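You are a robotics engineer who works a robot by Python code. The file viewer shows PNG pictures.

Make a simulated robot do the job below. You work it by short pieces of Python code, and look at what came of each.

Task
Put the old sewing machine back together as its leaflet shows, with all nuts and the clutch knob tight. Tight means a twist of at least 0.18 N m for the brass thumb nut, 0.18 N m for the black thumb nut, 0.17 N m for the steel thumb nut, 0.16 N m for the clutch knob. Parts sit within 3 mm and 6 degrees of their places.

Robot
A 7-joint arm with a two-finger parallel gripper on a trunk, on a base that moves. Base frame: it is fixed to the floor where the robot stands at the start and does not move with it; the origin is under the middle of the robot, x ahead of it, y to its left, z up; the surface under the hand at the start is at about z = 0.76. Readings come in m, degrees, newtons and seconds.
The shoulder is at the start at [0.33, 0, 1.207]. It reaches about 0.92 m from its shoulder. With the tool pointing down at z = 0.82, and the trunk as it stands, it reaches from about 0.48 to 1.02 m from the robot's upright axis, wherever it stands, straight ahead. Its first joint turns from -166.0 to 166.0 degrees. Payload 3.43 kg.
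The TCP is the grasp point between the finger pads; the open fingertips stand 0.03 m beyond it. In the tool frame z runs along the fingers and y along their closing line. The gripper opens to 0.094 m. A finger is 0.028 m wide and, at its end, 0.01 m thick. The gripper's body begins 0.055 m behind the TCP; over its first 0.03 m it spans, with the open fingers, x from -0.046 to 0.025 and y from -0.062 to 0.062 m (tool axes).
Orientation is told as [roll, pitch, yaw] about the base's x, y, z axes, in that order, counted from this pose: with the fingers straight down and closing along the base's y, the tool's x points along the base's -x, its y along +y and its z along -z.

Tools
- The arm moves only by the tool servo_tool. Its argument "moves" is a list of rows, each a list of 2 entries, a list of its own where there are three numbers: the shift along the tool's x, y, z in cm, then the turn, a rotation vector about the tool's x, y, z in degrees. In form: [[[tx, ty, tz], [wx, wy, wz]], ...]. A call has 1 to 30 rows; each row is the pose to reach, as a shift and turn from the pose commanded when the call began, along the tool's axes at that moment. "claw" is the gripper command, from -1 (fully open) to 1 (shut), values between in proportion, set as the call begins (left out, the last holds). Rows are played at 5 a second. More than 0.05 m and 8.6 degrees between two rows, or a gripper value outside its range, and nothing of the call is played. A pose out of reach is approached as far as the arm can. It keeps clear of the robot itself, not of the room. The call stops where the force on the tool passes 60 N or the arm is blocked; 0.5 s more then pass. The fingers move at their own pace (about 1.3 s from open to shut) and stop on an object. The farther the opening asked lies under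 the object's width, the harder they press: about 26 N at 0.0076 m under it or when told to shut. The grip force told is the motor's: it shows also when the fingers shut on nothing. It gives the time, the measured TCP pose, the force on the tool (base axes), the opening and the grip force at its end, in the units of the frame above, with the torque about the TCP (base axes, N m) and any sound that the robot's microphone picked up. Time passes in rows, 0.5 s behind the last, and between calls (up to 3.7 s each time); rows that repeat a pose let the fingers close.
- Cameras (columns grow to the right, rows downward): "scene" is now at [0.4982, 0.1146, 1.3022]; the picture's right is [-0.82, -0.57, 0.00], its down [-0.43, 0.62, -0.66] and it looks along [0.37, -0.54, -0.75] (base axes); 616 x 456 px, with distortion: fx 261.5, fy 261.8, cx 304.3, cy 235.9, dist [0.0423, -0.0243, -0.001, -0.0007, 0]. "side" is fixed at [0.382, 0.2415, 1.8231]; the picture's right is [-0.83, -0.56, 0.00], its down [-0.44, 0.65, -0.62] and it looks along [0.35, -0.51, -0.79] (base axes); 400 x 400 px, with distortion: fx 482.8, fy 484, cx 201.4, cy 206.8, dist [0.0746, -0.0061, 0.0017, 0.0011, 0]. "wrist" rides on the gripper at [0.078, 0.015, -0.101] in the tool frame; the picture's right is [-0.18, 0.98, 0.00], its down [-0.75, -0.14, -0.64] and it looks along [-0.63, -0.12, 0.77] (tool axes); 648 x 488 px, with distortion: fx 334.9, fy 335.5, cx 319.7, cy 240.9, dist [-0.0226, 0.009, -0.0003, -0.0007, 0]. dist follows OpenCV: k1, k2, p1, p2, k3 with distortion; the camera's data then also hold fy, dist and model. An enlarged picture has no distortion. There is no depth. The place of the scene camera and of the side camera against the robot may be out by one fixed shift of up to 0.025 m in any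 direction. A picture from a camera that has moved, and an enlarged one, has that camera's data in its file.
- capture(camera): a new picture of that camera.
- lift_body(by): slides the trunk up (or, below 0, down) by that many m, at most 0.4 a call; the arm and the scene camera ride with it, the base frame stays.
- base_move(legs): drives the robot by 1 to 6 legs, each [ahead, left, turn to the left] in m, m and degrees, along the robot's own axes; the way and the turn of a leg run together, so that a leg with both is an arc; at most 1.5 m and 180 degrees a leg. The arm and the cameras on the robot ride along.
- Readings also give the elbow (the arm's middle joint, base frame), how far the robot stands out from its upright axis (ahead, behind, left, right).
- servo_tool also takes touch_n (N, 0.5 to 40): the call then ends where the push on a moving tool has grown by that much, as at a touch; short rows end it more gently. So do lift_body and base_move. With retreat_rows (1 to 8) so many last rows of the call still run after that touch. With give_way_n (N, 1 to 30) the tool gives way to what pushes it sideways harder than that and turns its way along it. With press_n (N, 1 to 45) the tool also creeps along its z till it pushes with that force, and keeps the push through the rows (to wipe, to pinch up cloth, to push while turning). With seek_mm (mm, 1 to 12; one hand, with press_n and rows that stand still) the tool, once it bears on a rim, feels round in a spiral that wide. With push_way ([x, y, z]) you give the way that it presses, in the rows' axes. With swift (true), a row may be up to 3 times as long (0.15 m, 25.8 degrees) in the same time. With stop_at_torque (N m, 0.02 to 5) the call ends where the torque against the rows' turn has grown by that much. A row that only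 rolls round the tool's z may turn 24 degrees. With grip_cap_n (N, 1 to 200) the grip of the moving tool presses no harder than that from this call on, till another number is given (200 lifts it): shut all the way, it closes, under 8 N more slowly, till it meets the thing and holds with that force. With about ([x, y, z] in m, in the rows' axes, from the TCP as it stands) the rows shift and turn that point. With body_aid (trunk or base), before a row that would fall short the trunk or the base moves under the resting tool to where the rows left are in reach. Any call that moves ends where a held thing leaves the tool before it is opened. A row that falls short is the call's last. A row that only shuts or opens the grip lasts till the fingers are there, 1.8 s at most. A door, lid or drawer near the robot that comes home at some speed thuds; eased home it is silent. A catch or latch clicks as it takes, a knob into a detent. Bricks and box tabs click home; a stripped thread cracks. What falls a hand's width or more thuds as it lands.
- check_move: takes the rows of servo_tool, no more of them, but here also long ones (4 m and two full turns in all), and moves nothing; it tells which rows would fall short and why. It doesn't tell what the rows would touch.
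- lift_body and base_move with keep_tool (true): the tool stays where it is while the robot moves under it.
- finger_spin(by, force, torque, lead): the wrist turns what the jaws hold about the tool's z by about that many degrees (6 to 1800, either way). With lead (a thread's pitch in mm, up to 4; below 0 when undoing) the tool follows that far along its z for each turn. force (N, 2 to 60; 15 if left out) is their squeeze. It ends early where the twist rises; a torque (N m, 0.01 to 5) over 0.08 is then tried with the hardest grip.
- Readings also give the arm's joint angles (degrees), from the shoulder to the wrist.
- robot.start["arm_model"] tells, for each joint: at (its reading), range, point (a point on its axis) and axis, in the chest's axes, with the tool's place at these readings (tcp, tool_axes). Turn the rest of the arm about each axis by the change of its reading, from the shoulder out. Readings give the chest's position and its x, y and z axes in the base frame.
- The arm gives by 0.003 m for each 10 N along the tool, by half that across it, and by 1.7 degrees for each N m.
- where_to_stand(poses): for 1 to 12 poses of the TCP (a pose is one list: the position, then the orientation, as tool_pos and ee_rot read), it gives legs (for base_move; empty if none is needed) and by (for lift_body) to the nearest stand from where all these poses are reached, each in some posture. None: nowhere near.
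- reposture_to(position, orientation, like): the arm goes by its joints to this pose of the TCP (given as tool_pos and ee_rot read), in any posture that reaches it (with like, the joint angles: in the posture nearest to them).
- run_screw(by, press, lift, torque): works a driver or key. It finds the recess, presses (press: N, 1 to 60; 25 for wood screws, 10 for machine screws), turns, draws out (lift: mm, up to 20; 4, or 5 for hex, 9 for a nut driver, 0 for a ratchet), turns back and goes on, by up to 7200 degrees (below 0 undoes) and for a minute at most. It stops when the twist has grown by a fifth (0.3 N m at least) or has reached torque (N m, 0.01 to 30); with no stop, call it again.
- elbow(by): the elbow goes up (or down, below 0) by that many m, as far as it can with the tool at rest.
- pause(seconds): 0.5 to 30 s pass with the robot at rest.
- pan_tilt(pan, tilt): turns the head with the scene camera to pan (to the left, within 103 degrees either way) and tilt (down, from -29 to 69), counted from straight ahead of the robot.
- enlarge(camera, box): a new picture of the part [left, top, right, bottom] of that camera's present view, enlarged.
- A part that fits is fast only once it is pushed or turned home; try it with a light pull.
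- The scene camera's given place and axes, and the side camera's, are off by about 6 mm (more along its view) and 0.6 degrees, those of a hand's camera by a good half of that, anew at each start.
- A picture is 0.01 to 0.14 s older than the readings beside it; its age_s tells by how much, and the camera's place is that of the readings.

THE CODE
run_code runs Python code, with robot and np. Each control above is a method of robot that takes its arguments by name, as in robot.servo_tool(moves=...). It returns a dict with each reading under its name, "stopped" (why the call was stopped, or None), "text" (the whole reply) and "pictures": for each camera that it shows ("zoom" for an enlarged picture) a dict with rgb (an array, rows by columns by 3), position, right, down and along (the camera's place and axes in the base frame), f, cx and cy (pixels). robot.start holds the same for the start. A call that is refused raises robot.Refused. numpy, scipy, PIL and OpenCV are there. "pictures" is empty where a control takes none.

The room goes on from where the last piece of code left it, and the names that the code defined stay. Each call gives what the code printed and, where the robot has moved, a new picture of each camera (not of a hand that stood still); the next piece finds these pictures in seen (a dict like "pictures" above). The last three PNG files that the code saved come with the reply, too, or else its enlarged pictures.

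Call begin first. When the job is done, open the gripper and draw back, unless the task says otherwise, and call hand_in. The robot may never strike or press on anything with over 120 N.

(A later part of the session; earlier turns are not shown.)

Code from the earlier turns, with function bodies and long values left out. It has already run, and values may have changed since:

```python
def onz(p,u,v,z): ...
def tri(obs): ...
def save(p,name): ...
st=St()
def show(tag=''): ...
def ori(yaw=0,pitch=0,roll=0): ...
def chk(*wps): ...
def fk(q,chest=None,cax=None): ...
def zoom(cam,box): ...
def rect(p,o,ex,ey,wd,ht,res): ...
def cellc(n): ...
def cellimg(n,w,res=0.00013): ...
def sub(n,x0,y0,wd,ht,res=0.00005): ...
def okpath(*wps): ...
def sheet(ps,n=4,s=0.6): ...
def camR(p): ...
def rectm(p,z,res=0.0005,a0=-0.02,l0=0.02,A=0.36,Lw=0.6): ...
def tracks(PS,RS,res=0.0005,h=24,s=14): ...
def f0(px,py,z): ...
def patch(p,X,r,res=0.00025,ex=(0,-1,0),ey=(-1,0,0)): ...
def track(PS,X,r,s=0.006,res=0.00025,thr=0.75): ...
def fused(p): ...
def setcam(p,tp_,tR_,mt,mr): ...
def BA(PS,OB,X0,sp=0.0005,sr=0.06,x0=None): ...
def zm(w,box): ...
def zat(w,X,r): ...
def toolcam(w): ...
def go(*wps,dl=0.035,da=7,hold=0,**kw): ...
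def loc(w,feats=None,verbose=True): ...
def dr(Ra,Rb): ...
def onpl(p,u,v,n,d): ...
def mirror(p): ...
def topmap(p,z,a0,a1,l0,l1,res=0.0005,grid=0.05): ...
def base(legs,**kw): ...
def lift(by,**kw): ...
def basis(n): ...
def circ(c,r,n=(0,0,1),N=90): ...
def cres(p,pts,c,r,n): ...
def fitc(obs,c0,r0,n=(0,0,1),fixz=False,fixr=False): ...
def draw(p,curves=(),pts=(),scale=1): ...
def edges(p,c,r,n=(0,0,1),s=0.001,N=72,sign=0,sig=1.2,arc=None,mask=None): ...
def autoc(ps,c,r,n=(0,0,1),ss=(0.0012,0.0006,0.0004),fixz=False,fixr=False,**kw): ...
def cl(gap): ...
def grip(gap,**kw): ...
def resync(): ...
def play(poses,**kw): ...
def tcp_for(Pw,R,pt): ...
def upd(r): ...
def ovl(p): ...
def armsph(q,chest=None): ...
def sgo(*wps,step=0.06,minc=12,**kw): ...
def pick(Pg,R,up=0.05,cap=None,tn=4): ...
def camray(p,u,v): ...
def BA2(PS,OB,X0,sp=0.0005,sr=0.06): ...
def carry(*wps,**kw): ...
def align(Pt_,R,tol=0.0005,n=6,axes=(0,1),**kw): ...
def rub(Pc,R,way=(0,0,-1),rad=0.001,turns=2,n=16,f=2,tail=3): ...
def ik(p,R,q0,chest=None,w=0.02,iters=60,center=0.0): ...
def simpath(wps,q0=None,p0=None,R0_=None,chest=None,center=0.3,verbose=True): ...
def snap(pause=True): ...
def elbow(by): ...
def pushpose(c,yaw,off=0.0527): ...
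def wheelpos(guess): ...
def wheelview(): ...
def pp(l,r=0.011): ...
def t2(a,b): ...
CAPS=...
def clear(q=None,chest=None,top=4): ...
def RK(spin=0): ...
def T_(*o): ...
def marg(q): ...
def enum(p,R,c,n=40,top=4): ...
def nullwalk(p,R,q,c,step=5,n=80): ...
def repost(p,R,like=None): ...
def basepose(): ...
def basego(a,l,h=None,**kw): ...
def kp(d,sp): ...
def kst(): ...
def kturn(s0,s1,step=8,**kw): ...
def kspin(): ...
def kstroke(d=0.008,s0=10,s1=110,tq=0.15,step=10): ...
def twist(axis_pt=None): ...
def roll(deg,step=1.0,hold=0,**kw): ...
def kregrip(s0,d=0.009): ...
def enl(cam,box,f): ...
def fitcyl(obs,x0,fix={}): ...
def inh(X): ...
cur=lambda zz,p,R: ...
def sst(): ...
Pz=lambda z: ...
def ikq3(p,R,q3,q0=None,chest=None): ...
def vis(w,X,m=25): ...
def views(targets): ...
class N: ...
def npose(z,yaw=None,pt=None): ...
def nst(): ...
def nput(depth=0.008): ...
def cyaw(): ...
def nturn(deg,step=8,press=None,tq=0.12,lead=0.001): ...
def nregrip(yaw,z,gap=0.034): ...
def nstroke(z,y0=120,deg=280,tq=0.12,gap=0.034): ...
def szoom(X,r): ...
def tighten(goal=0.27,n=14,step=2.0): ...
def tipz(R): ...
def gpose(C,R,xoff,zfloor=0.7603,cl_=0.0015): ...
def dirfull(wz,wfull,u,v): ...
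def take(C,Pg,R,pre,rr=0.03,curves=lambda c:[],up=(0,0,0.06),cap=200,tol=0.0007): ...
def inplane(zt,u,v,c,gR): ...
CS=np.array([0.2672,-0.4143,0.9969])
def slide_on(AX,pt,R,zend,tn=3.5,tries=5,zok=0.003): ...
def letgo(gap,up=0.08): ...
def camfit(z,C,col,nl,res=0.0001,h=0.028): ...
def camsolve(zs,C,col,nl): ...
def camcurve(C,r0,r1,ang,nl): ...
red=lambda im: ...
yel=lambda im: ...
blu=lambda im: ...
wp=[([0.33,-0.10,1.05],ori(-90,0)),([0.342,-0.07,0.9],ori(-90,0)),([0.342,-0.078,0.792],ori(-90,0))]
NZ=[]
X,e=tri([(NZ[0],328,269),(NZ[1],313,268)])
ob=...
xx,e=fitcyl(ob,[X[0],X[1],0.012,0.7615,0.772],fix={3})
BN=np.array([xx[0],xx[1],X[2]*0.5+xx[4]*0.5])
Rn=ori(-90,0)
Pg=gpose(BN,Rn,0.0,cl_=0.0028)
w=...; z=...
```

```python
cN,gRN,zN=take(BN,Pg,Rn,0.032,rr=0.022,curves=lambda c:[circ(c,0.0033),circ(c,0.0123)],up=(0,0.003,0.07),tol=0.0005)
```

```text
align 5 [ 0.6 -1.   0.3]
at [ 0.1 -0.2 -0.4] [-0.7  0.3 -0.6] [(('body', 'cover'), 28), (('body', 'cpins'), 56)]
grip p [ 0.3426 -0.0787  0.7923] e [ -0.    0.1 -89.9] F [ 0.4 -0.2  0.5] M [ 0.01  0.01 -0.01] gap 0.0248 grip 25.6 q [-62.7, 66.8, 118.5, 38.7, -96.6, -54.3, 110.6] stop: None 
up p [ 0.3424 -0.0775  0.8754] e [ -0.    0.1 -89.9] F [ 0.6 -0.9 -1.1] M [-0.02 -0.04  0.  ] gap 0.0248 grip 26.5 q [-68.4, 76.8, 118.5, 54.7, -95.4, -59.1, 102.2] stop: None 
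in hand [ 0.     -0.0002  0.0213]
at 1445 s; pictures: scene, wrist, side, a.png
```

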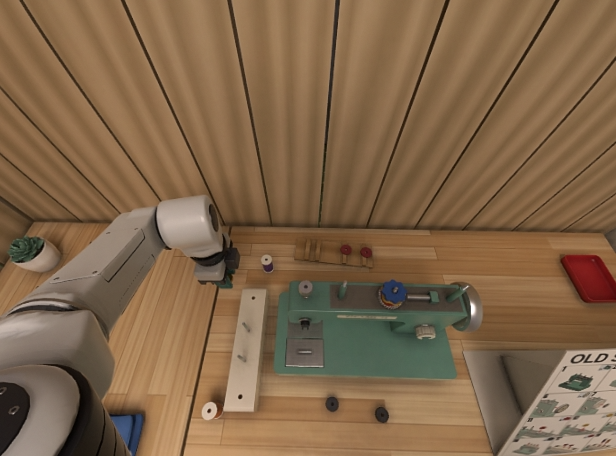

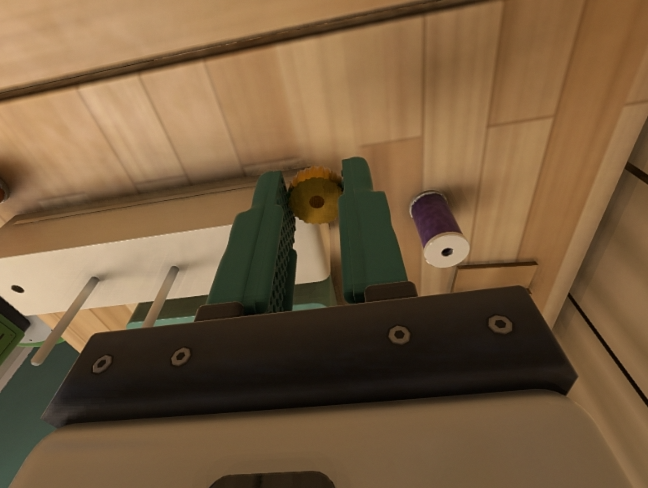

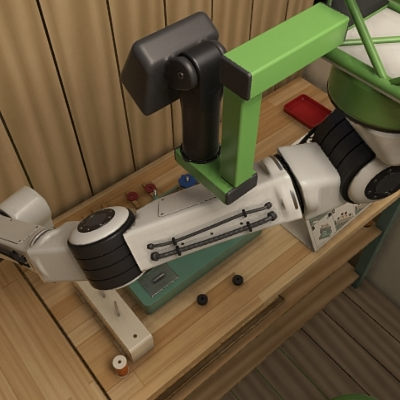

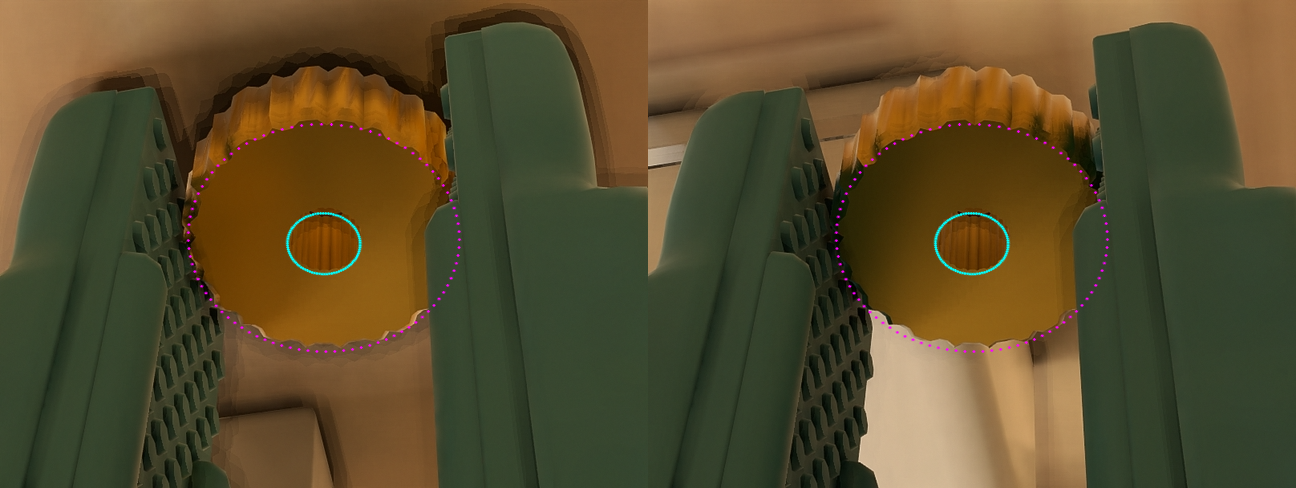

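```python
c2=inplane(zN,326,241,cN,gRN);print(c2)
lift(0.05);carry(([0.35,-0.12,1.08],ori(-80,0)),minc=30)
basego(-0.51,-0.52,0);show()
N.ax=np.array([0.2671,-0.4142,0.9969]);N.pt=np.array([c2[0],0.0001,0.0325]);N.yaw=90
if carry(([0.27,-0.33,1.08],ori(0,0)),minc=30) and carry(npose(N.ax[2]+0.03),minc=30):
    if st.q[2]<92: elbow(0.05)
    show();w=snap();z=zat(w,N.ax-[0,0,0.005],0.028);save(draw(z,[circ(N.ax,0.002),circ([N.ax[0],N.ax[1],0.9845],0.0053)]),'a.png')
```

```text
[0.0003 0.0001 0.0213]
chest [-0.1002 -0.4338  1.3993] None
[(('body', 'wall'), 139), (('wrist', 'wall'), 155), (('flange', 'wall'), 157), (('fore', 'wall'), 158)]
chest [-0.1791 -0.5224  1.3989] [0.04, -0.2741, -14.5] None
axis (array([-0.5063, -0.5303]), 0.5999999999999996)
 p [ 0.2738 -0.2069  1.0801] e [  0.1  -0.1 -79.9] F [-0.3  0.4  0. ] M [ 0.    0.   -0.03] gap 0.0248 grip 25.9 q [-75.6, 74.1, 86.7, 75.8, -73.9, -89.0, 80.7] stop: None 
[(('body', 'postL'), 112), (('flange', 'postL'), 138), (('body', 'snut'), 139), (('body', 'shaft'), 142)]
[(('body', 'postL'), 107), (('body', 'shaft'), 115), (('body', 'stack'), 123), (('cam', 'postR'), 128)]
elbow [ 0.0022 -0.2127  1.2782] [ -64.7   71.6   92.8   96.4  -71.6  -89.4 -121.7] None [-0.   0.3  0.3]
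 p [ 0.2677 -0.4151  1.0596] e [ 0.   0.2 90.1] F [-0.2  0.3 -0.4] M [ 0.05  0.02 -0.02] gap 0.0248 grip 26.2 q [-64.7, 71.6, 92.8, 96.4, -71.6, -89.4, -121.7] stop: None
at 1462 s; pictures: scene, wrist, side, a.png
```

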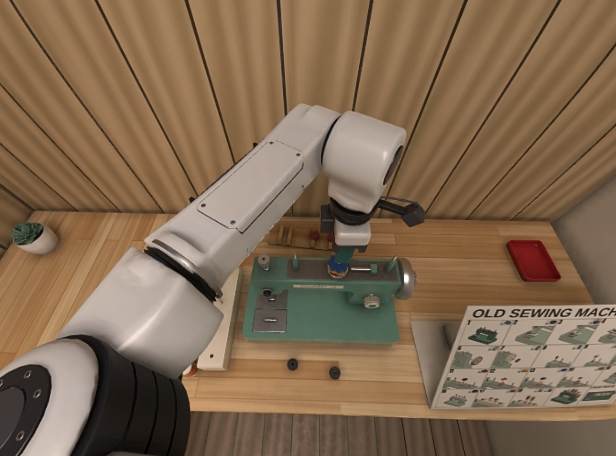

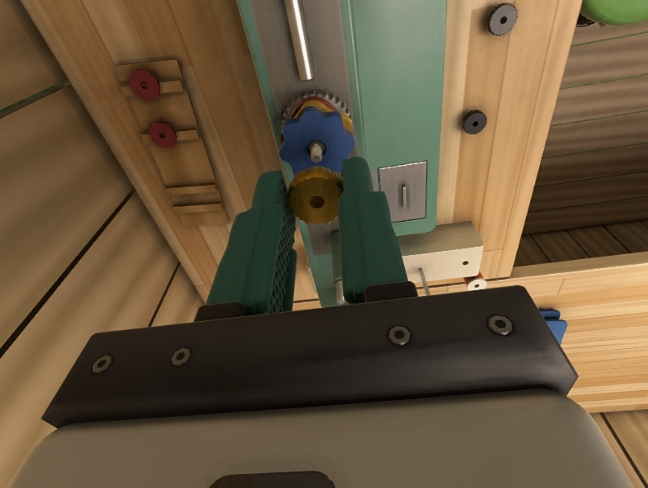

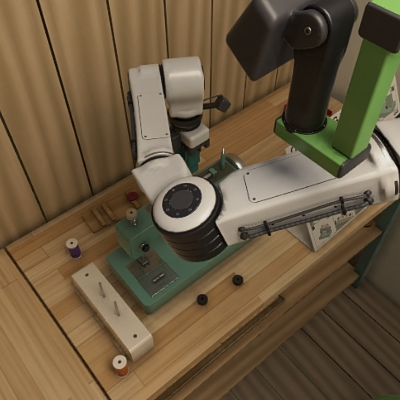

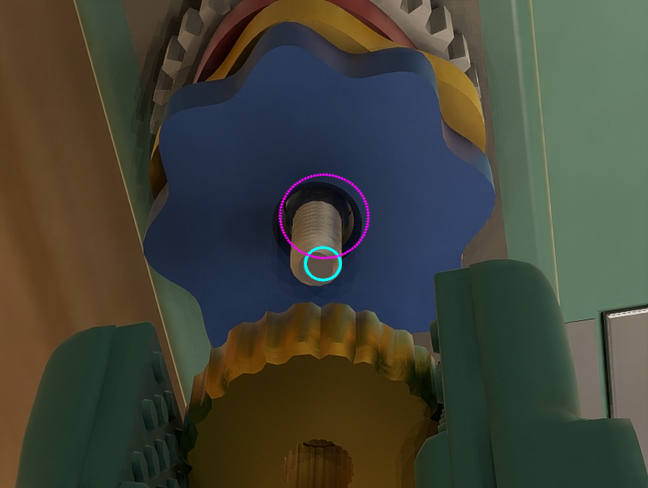

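```python
print(onz(z,316,269,0.9969))
N.ax=np.array([0.2676,-0.4138,0.9969])
r=nput(0.011)
for i in range(3):
    if nst()[2]<-5.5 or st.F[2]>3: break
    f=st.F[:2];N.ax[:2]+=np.clip(f*0.00012,-0.0004,0.0004)*(np.linalg.norm(f)>1.3)
    r=go(npose(N.ax[2]-0.011),dl=0.001,touch_n=4);print('put',nst(),st.F.round(1),st.M.round(2))
w=snap();save(zat(w,N.ax-[0,0,0.005],0.028)['rgb'],'a.png')
```

```text
[ 0.268  -0.4136  0.9969]
align 5 [ 1.  -0.9 -0.2]
STOPPED stopped in row 10: the force on the tool changed by as much 
put [-1.3 -0.3 -6.6] [2.7 0.7 0. ] [ 0.   -0.08  0.01]
at 1469 s; pictures: scene, wrist, side, a.png
```

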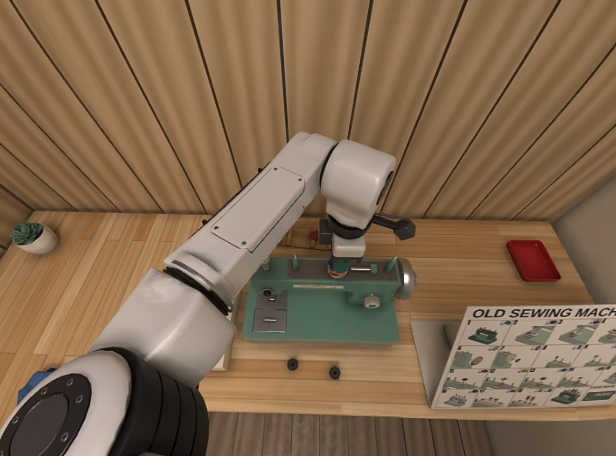

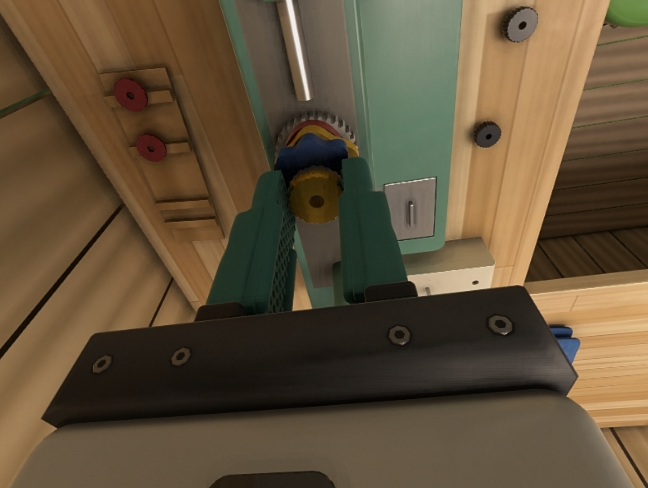

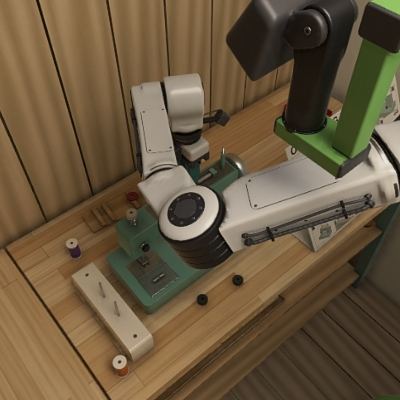

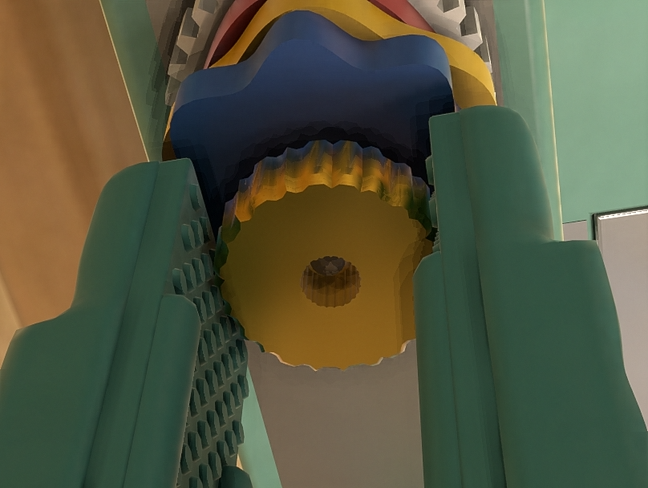

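```python
N.ax[:2]+=[-0.0003,-0.0002]
r=nturn(130,press=3)
if not r['stopped']: r=nturn(130,press=3)
```

```text
turn -40 [ 0.2 -0.5 -7.7] F [2.5 2.7 4.6] tw 0.04 0.0248 q [102.4   6.8] [(('body', 'shaft'), 76)]
turn -170 [ 1.1 -0.5 -8. ] F [2.7 0.4 0.4] tw 0.01 0.0247 q [107.5 135.9] [(('body', 'postL'), 70)]
at 1476 s; pictures: scene, wrist, side
```

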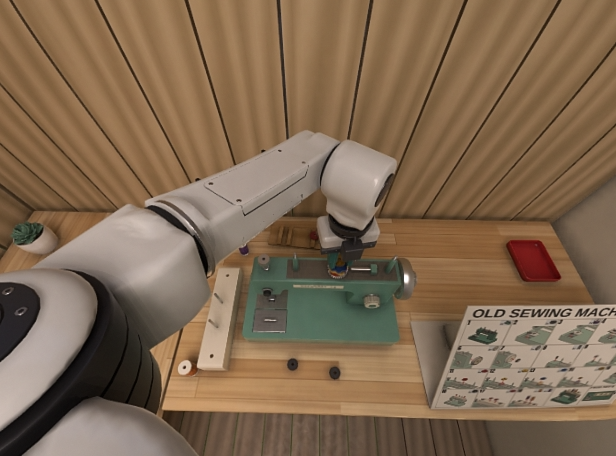

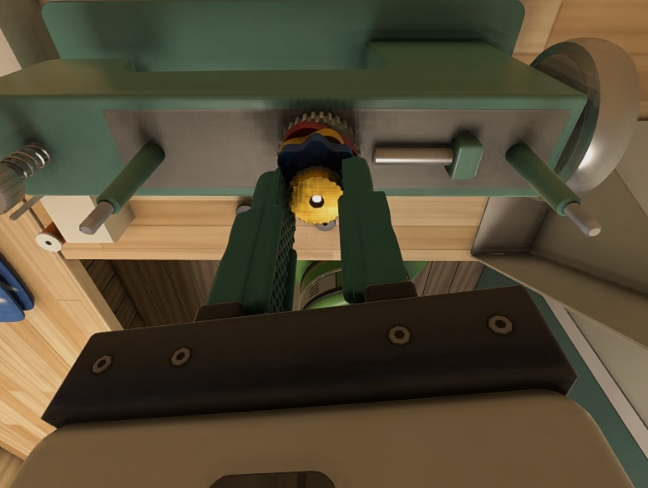

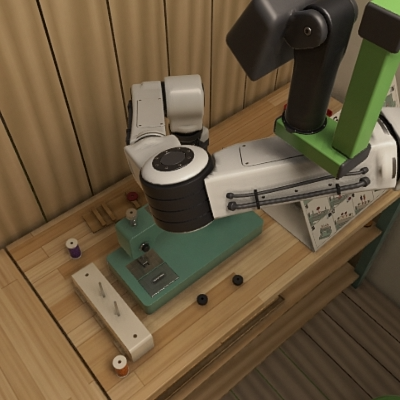

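```python
PT={'pl':([0.2676,-0.324,1.014],0.013),'pr':([0.2663,-0.522,1.014],0.013)}
PV=[views(PT)]
N.ax[:2]=[0.2677,-0.4142]
nregrip(100,0.9888,gap=0.036)
r=nturn(95)
if not r['stopped']: PV.append(views(PT));r=nturn(90)
if not r['stopped']: r=nturn(90)
save(np.vstack([np.hstack([d[k]['rgb'] if k in d else np.zeros((488,648,3),np.uint8) for k in ('pl','pr')]) for d in PV]),'a.png')
```

```text
['w', 'pl', 'pr']
regrip 3 [ 0.1 -0.1 -8.8] [-0.5 -0.1 -9.2] 0.0247 [-2.  -0.4 -0.1] -0.01 [(('body', 'postL'), 74)]
turn 5 [ 1.1 -0.7 -9.1] F [ 1.7 -3.6 -0.2] tw -0.02 0.0247 q [ 94.9 -34.8] [(('body', 'postL'), 71)]
['w', 'pl', 'pr']
turn -85 [-0.4 -1.  -9.3] F [-1.  -3.5  0.4] tw 0.03 0.0247 q [102.2  52.7] [(('body', 'shaft'), 77)]
turn -175 [-0.2 -0.4 -9.5] F [-0.6 -5.6 -0.4] tw 0.08 0.0246 q [107.7 141.3] [(('body', 'postL'), 71)]
at 1493 s; pictures: scene, wrist, side, a.png
```

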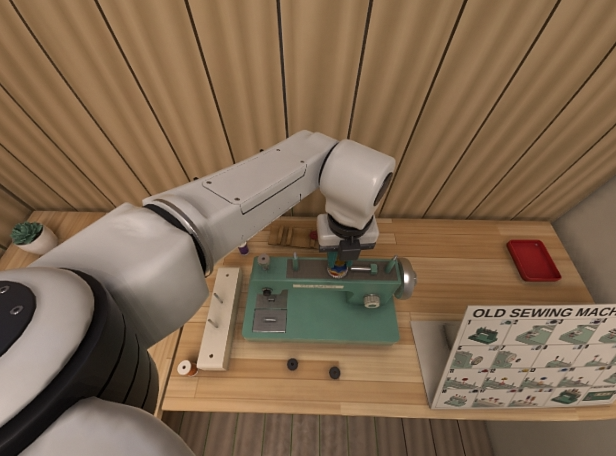

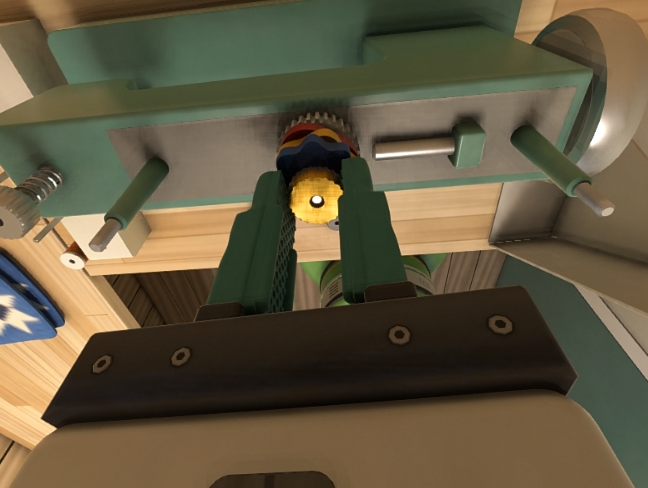

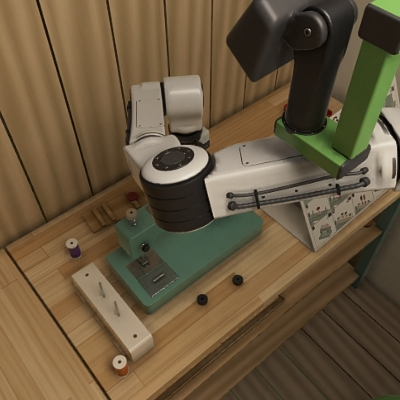

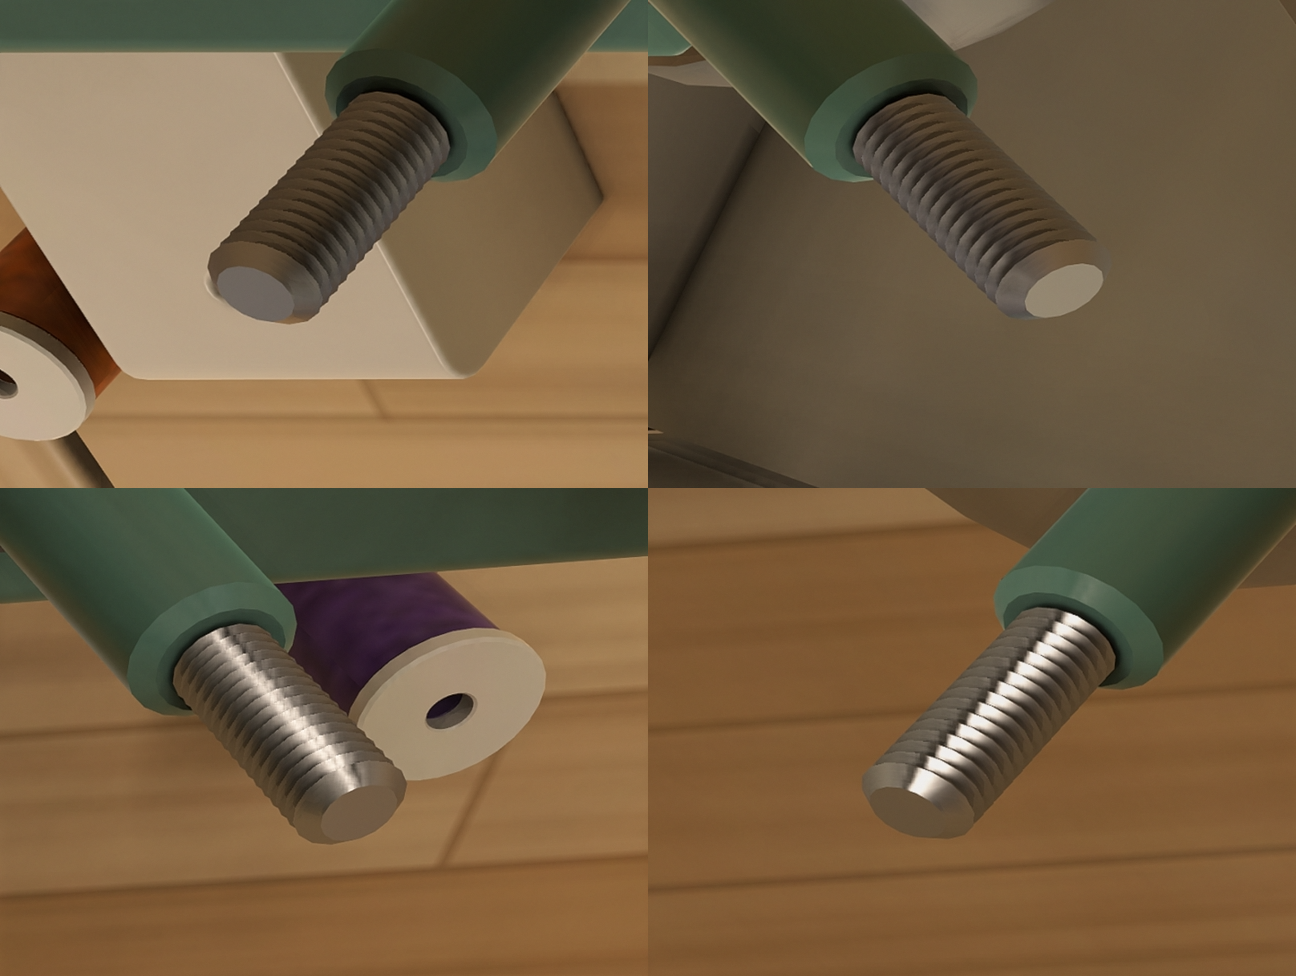

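```python
PL,e=tri([(PV[0]['pl'],255,293),(PV[1]['pl'],359,813-488)]);print(PL,e)
PR,e=tri([(PV[0]['pr'],1064-648,290),(PV[1]['pr'],909-648,813-488)]);print(PR,e,np.linalg.norm(PL-PR))
N.ax[:2]=[0.2677,-0.4147]
for z in (0.988,0.9872,0.9865):
    r=nstroke(z,y0=100,deg=275,gap=0.036,tq=0.13)
    if r['stopped']: break
```

```text
[ 0.2691 -0.3243  1.0202] [0.3, 0.3]
[ 0.2675 -0.5231  1.02  ] [0.1, 0.1] 0.19879689826205735
regrip 0 [-0.2  0.5 -9.4] [-0.6  0.4 -8.4] 0.0248 [ 0.2 -0.7  0.9] -0.0 [(('body', 'postL'), 77)]
turn -37 [-0.9 -0.3 -8.6] F [1.6 0.3 0.3] tw 0.04 0.0248 q [98.1  6. ] [(('body', 'postL'), 77)]
turn -175 [-0.6  0.6 -9.6] F [-0.4 -0.6  1.3] tw 0.02 0.0248 q [107.5 140.9] [(('body', 'postL'), 71)]
regrip 5 [ 0.3  0.1 -9.3] [-0.8  0.  -8.8] 0.025 [-1.2  0.9  1.1] -0.04 [(('body', 'postL'), 74)]
turn -38 [-0.5  0.3 -9.6] F [ 2.4 -0.1  3.7] tw 0.02 0.025 q [98.6  6. ] [(('body', 'postL'), 76)]
turn -175 [ 0.5  0.7 -9.8] F [2.6 3.8 1.5] tw -0.0 0.025 q [108.4 140.4] [(('body', 'postL'), 68)]
regrip 5 [ 0.3 -1.3 -9.1] [ 0.7 -1.1 -9.4] 0.0246 [-0.1 -0.1 -0.3] 0.03 [(('body', 'postL'), 74)]
turn -38 [ -1.4   0.6 -11.3] F [-3.2  1.3  1.8] tw 0.05 0.0245 q [98.8  5.7] [(('body', 'postL'), 75)]
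turn -175 [ -0.4   0.6 -10.8] F [1.4 2.4 0. ] tw 0.09 0.0245 q [108.4 140.3] [(('body', 'postL'), 69)]
at 1541 s; pictures: scene, wrist, side
```

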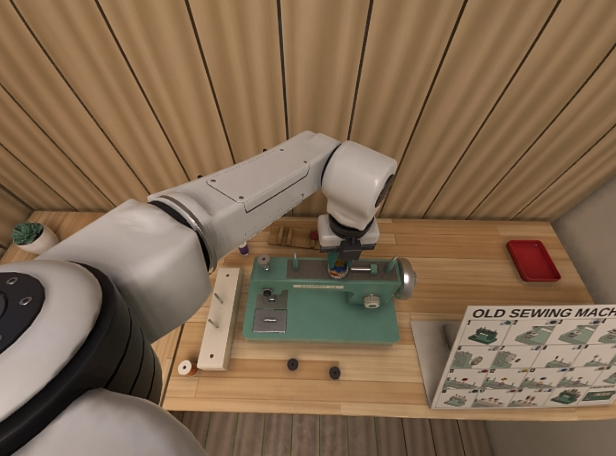

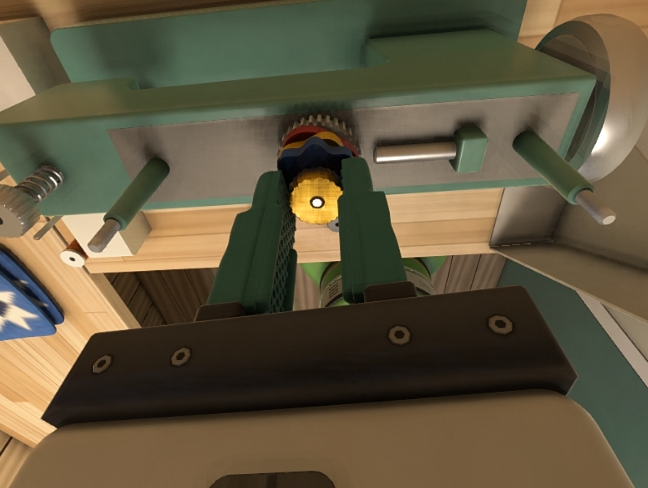

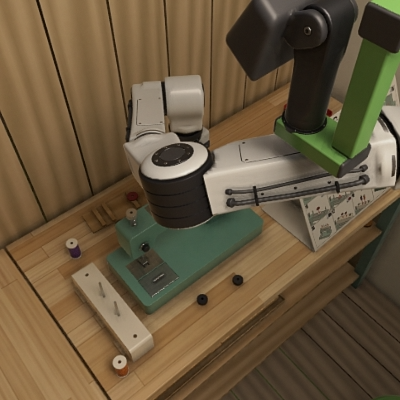

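```python
w=snap();z0=zat(w,[0.2675,-0.4143,0.978],0.032)
grip(0.036);st.filt=True;st.k=2
go(npose(1.0),dl=0.005);go(npose(1.04))
w=snap();z=zat(w,[0.2675,-0.4143,0.978],0.032)
f=camsolve([z],np.array([CS[0],CS[1],0.9845]),blu,8)
save(np.hstack([z0['rgb'],draw(z,[camcurve([CS[0],CS[1],0.9845],0.0197,0.0018,-90.4,8),camcurve([CS[0],CS[1],0.9767],0.0197,0.0018,-90.4,5),camcurve([CS[0],CS[1],0.969],0.0197,0.0018,-90.4,3)])]),'a.png')
```

```text
centre [ 0.2442 -0.4131] r0 0.0351 r1 0.0014 lobe -1.2 rms 1.71
at 1544 s; pictures: scene, wrist, side, a.png
```

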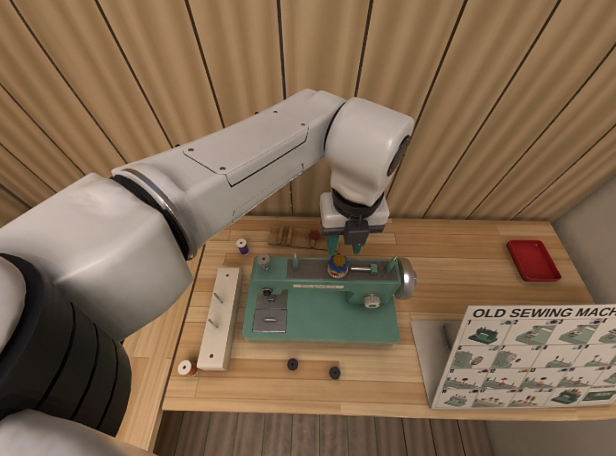

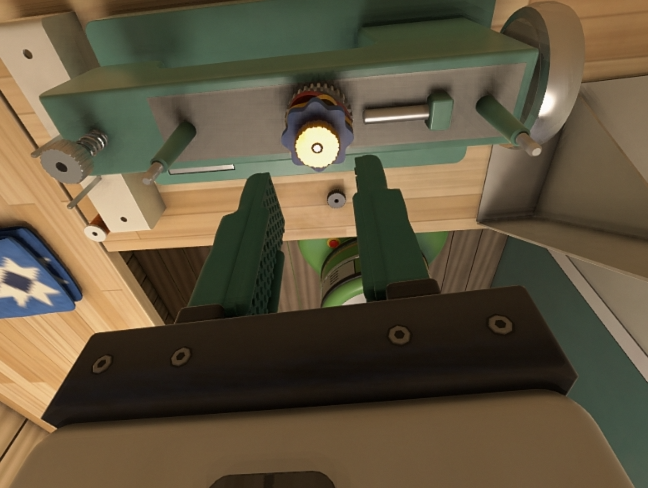

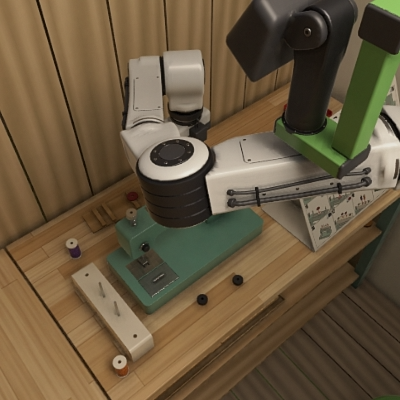

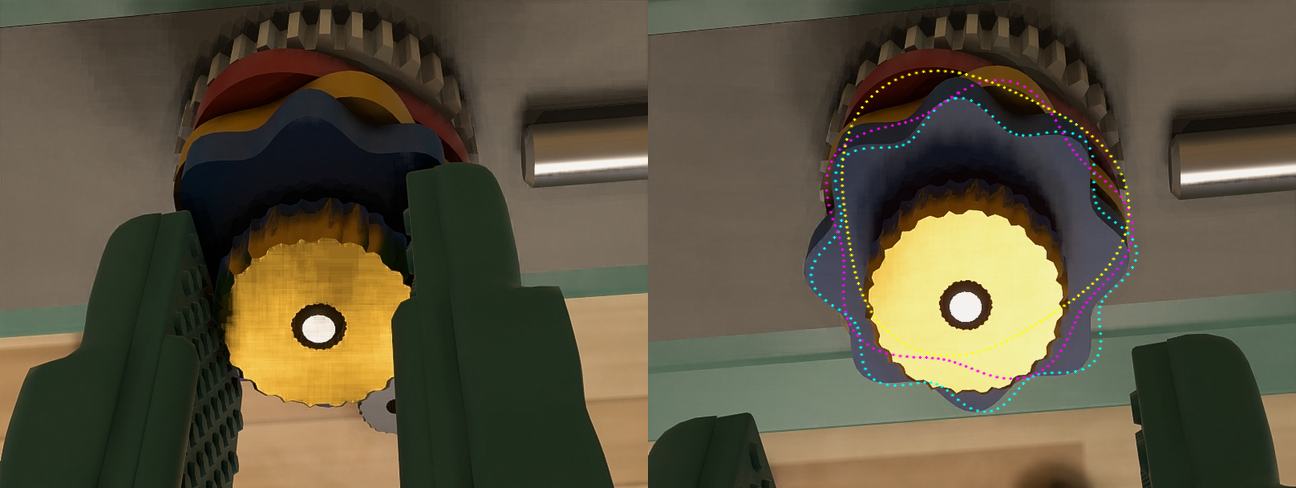

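```python
go(npose(1.0),dl=0.015);go(npose(0.9865),dl=0.004,touch_n=4)
nregrip(100,0.9862,gap=0.036)
for i in range(4):
    r=nturn(68,step=5,tq=0.13)
    if r['stopped'] or twist()>0.13: break
```

```text
regrip 5 [ -0.4  -0.7 -10.9] [ 0.5 -0.6 -9.9] 0.0243 [ 1.1  0.9 -0.6] -0.04 [(('body', 'postL'), 75)]
STOPPED stopped in row 14: the torque grew by the amount asked; the commanded pose is now the measured one
turn 41 [ -1.1   0.1 -10.1] F [-0.3  0.6  0.8] tw 0.05 0.0236 q [ 86.5 -67.6] [(('body', 'shaft'), 75)]
at 1558 s; pictures: scene, wrist, side
```

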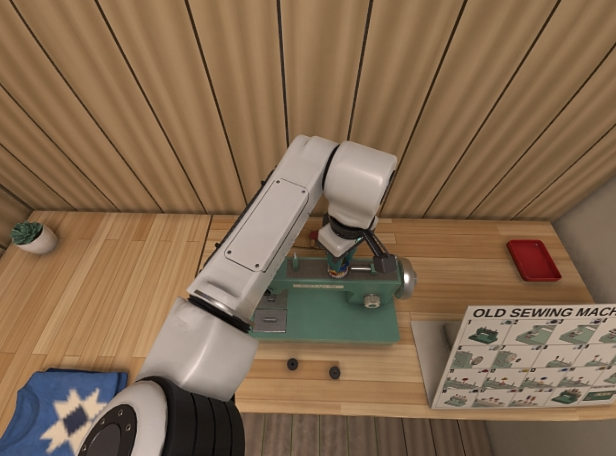

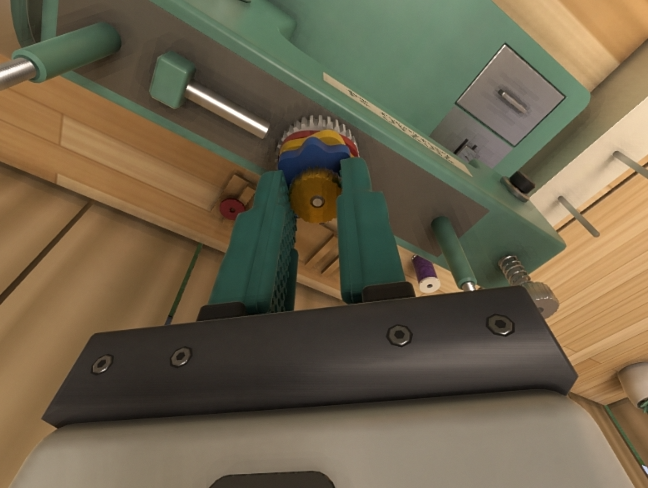

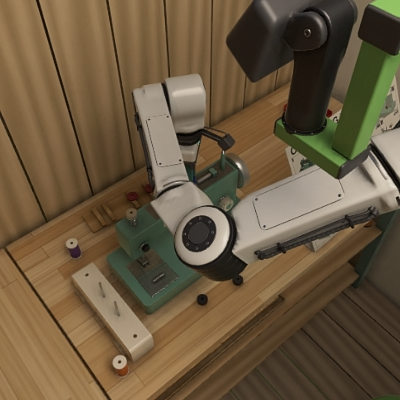

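```python
L=tighten(step=4,n=22,goal=0.265)
```

```text
37.3 0.13 0.0236 [2.5 2.1 0.4]
33.3 0.07 0.0235 [ 2.7  0.9 -0.6]
29.3 0.17 0.0235 [ 3.2 -0.1  1. ]
25.3 0.08 0.0235 [-0.3  2.5 -0.1]
21.3 0.07 0.0235 [-1.5  1.6 -0.4]
17.3 0.09 0.0235 [-0.8  2.4 -0.1]
13.3 0.15 0.0235 [-1.   3.   0.7]
9.3 0.07 0.0235 [-1.9 -0.3  1.6]
5.3 0.17 0.0235 [1.9 2.7 0.9]
1.3 0.139 0.0235 [-4.5  2.6  1. ]
-2.7 0.109 0.0235 [-4.2  0.4 -0.2]
-6.7 0.09 0.0235 [-1.5  2.9 -0.6]
-10.7 0.12 0.0236 [-1.6  1.2  0.7]
-14.7 0.08 0.0236 [2.8 2.1 0.2]
-18.7 0.08 0.0236 [-0.4  3.2  0.1]
-22.7 0.09 0.0236 [-4.3  2.8 -0.4]
-26.7 0.12 0.0236 [-0.3  2.8  0. ]
-30.7 0.11 0.0236 [-1.3  3.3  1.3]
-34.7 0.1 0.0236 [-0.1  3.8 -0.1]
-38.7 0.1 0.0236 [-0.5  2.7  1.4]
-42.7 0.11 0.0236 [-1.9  3.4  0. ]
-46.7 0.08 0.0236 [-1.9  2.7  0.6]
at 1583 s; pictures: scene, wrist, side
```

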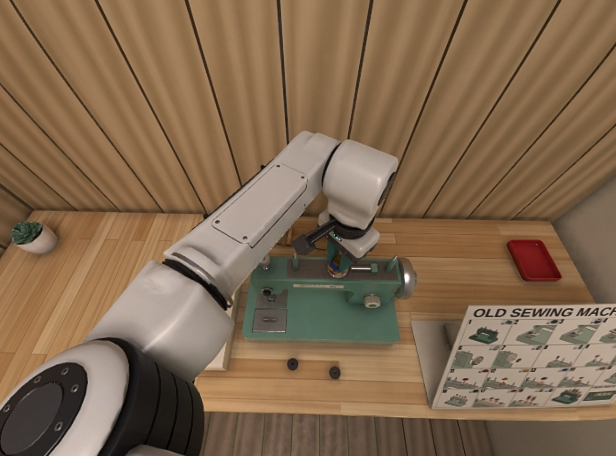

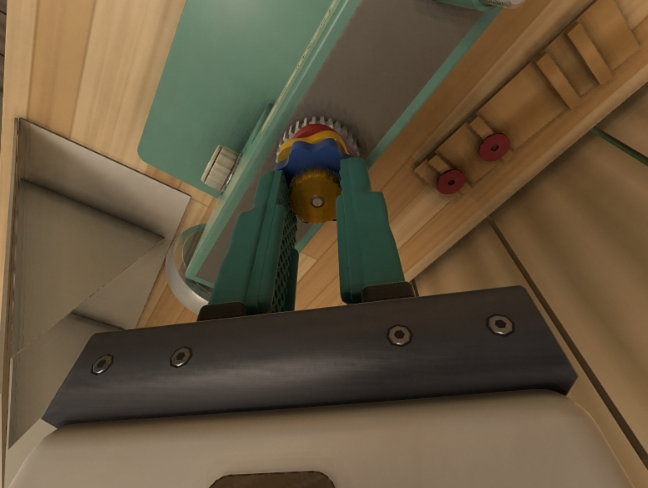

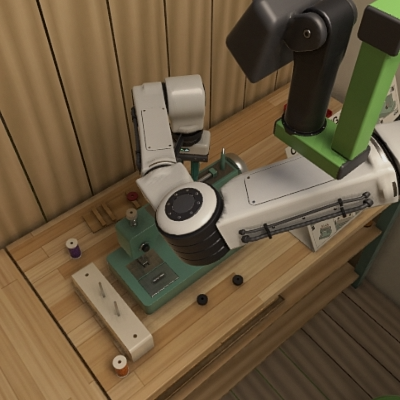

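```python
L=tighten(step=10,n=13,goal=0.25)
w=snap();save(zat(w,[0.2675,-0.4143,0.985],0.026)['rgb'],'a.png');save(szoom([0.2675,-0.4143,0.98],0.03)['rgb'],'b.png')
```

```text
-56.7 0.12 0.0236 [1.5 3.1 0. ]
-66.7 0.16 0.0236 [-1.3  2.4  0.4]
-76.7 0.181 0.0231 [ 1.8  5.1 -0.1]
-86.7 0.27 0.0246 [1.4 1.9 0.1]
-96.7 0.25 0.0247 [ 3.4  0.2 -0.9]
at 1589 s; pictures: scene, wrist, side, a.png, b.png
```

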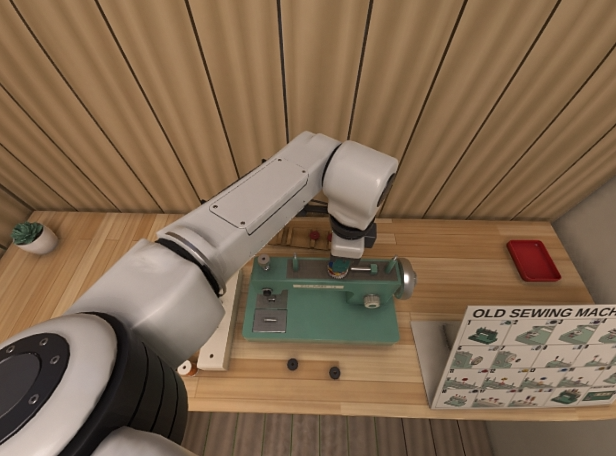

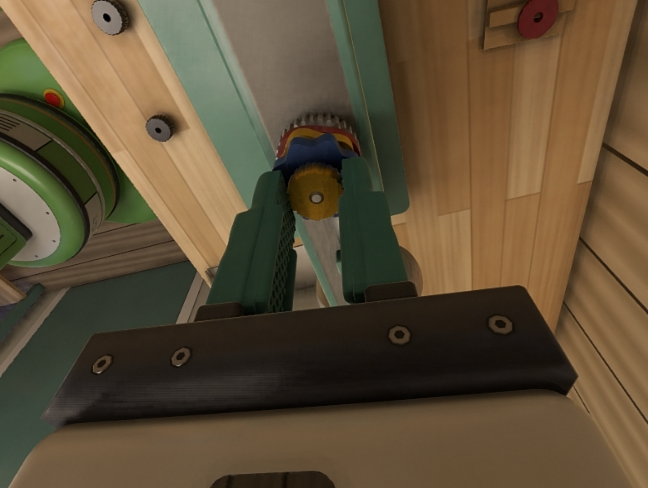

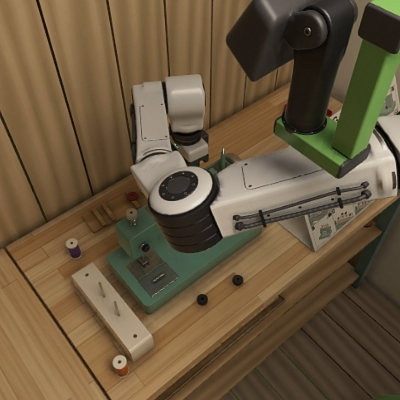

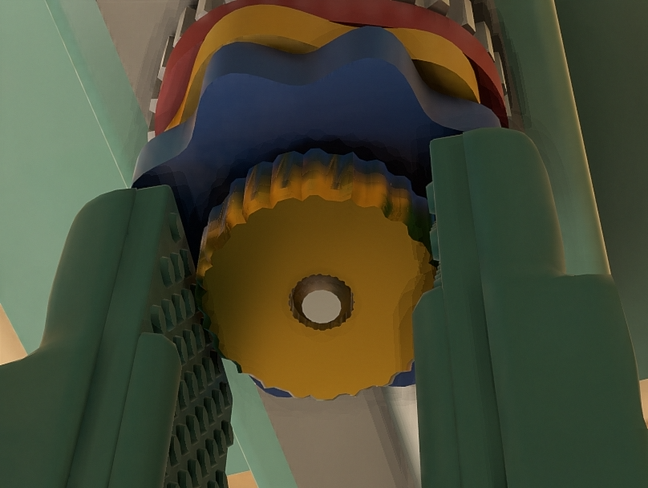

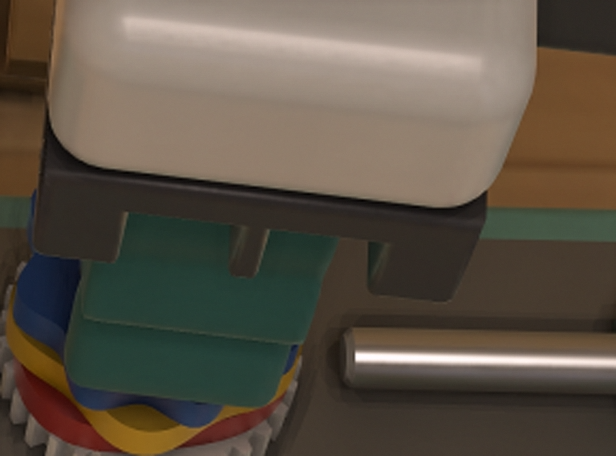

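```python
grip(0.038);st.filt=True;st.k=1
go(npose(1.0),dl=0.005);go(npose(1.045))
ims=[];CZ=[]
for yaw in (-97,-10):
    N.yaw=yaw;go(npose(1.05 if yaw<-50 else 1.045))
    w=snap();z=zat(w,[0.2675,-0.4143,0.975],0.032);CZ.append(z)
    ims.append(draw(z,[camcurve([CS[0],CS[1],0.9845],0.0197,0.0018,-90.4,8),camcurve([CS[0],CS[1],0.9767],0.0197,0.0018,-90.4,5),camcurve([CS[0],CS[1],0.969],0.0197,0.0018,-90.4,3)]))
save(np.hstack(ims),'a.png');save(np.hstack([z['rgb'] for z in CZ]),'b.png')
```

```text
at 1596 s; pictures: scene, wrist, side, a.png, b.png
```

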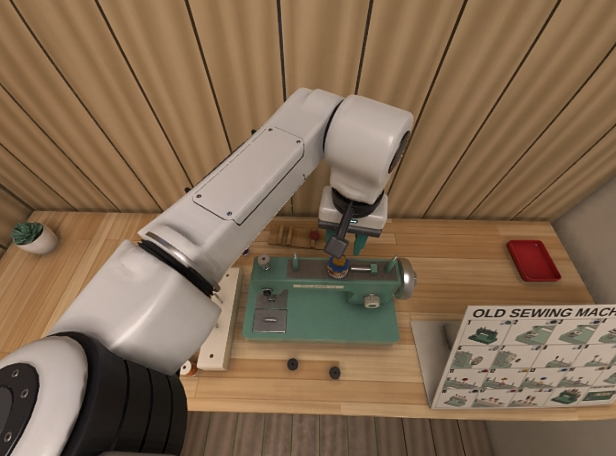

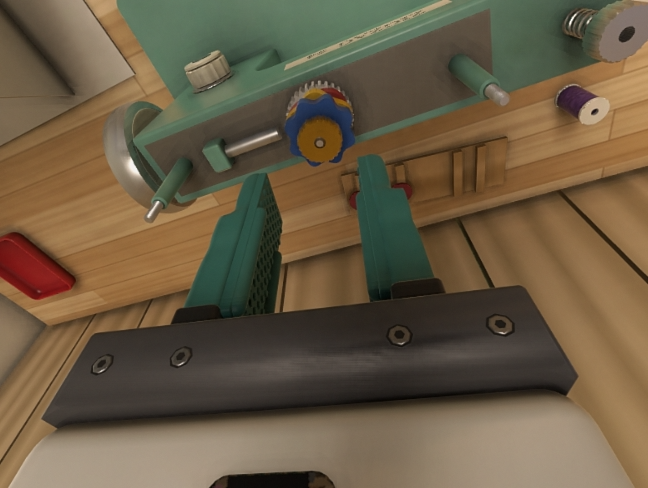

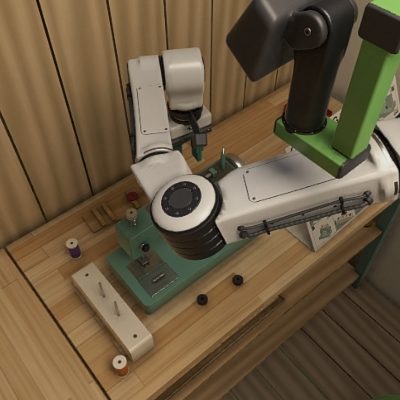

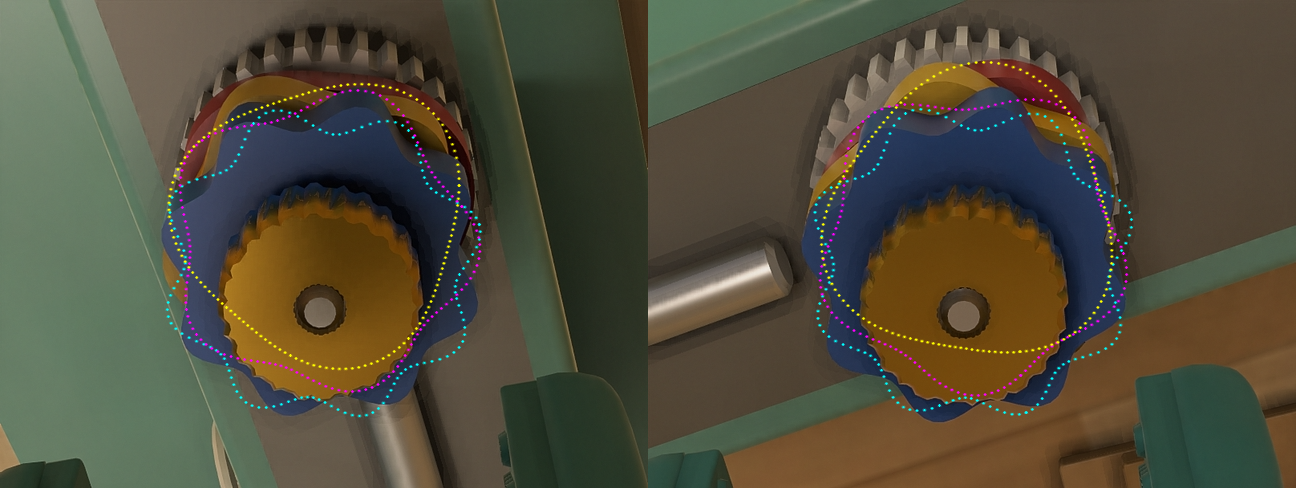

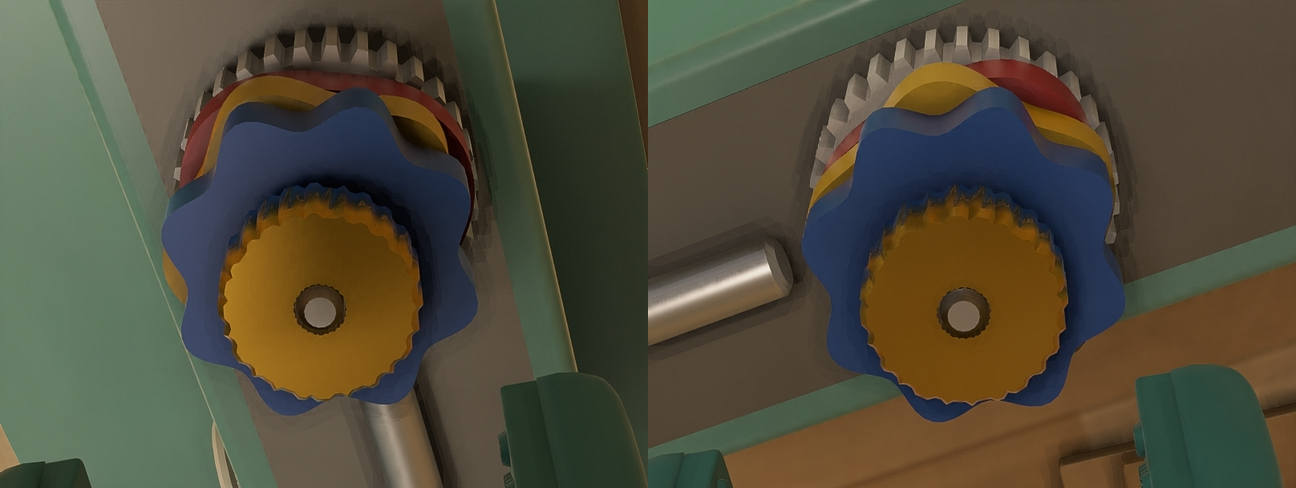

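```python
def lobeang(z,pts,zz,nl,c=None):
    c=np.array([0.2673,-0.4143]) if c is None else c
    th=[np.arctan2(*(onz(z,u,v,zz)[:2]-c)[::-1]) for u,v in pts]
    a=np.degrees(np.angle(np.mean(np.exp(1j*nl*(np.array(th)-np.radians(-90.4))))))/nl
    return round(a,1)
print('blue',lobeang(CZ[0],[(247,123),(362,108),(448,180),(163,240),(190,350)],0.9845,8),lobeang(CZ[1],[(230,130),(352,106),(447,173),(478,297),(155,255),(187,363)],0.9845,8))
print('yellow',lobeang(CZ[0],[(245,90)],0.9767,5),lobeang(CZ[1],[(297,80)],0.9767,5))
ims=[]
for z in CZ:
    ims.append(draw(z,[camcurve([CS[0],CS[1],0.9845],0.0197,0.0018,-90.4-33,8),camcurve([CS[0],CS[1],0.9767],0.0197,0.0018,-90.4-33,5),camcurve([CS[0],CS[1],0.969],0.0197,0.0018,-90.4-15,3)],scale=1.4))
save(np.hstack(ims),'a.png')
```

```text
blue 14.4 15.9
yellow -28.1 -29.5
at 1596 s; pictures: a.png
```

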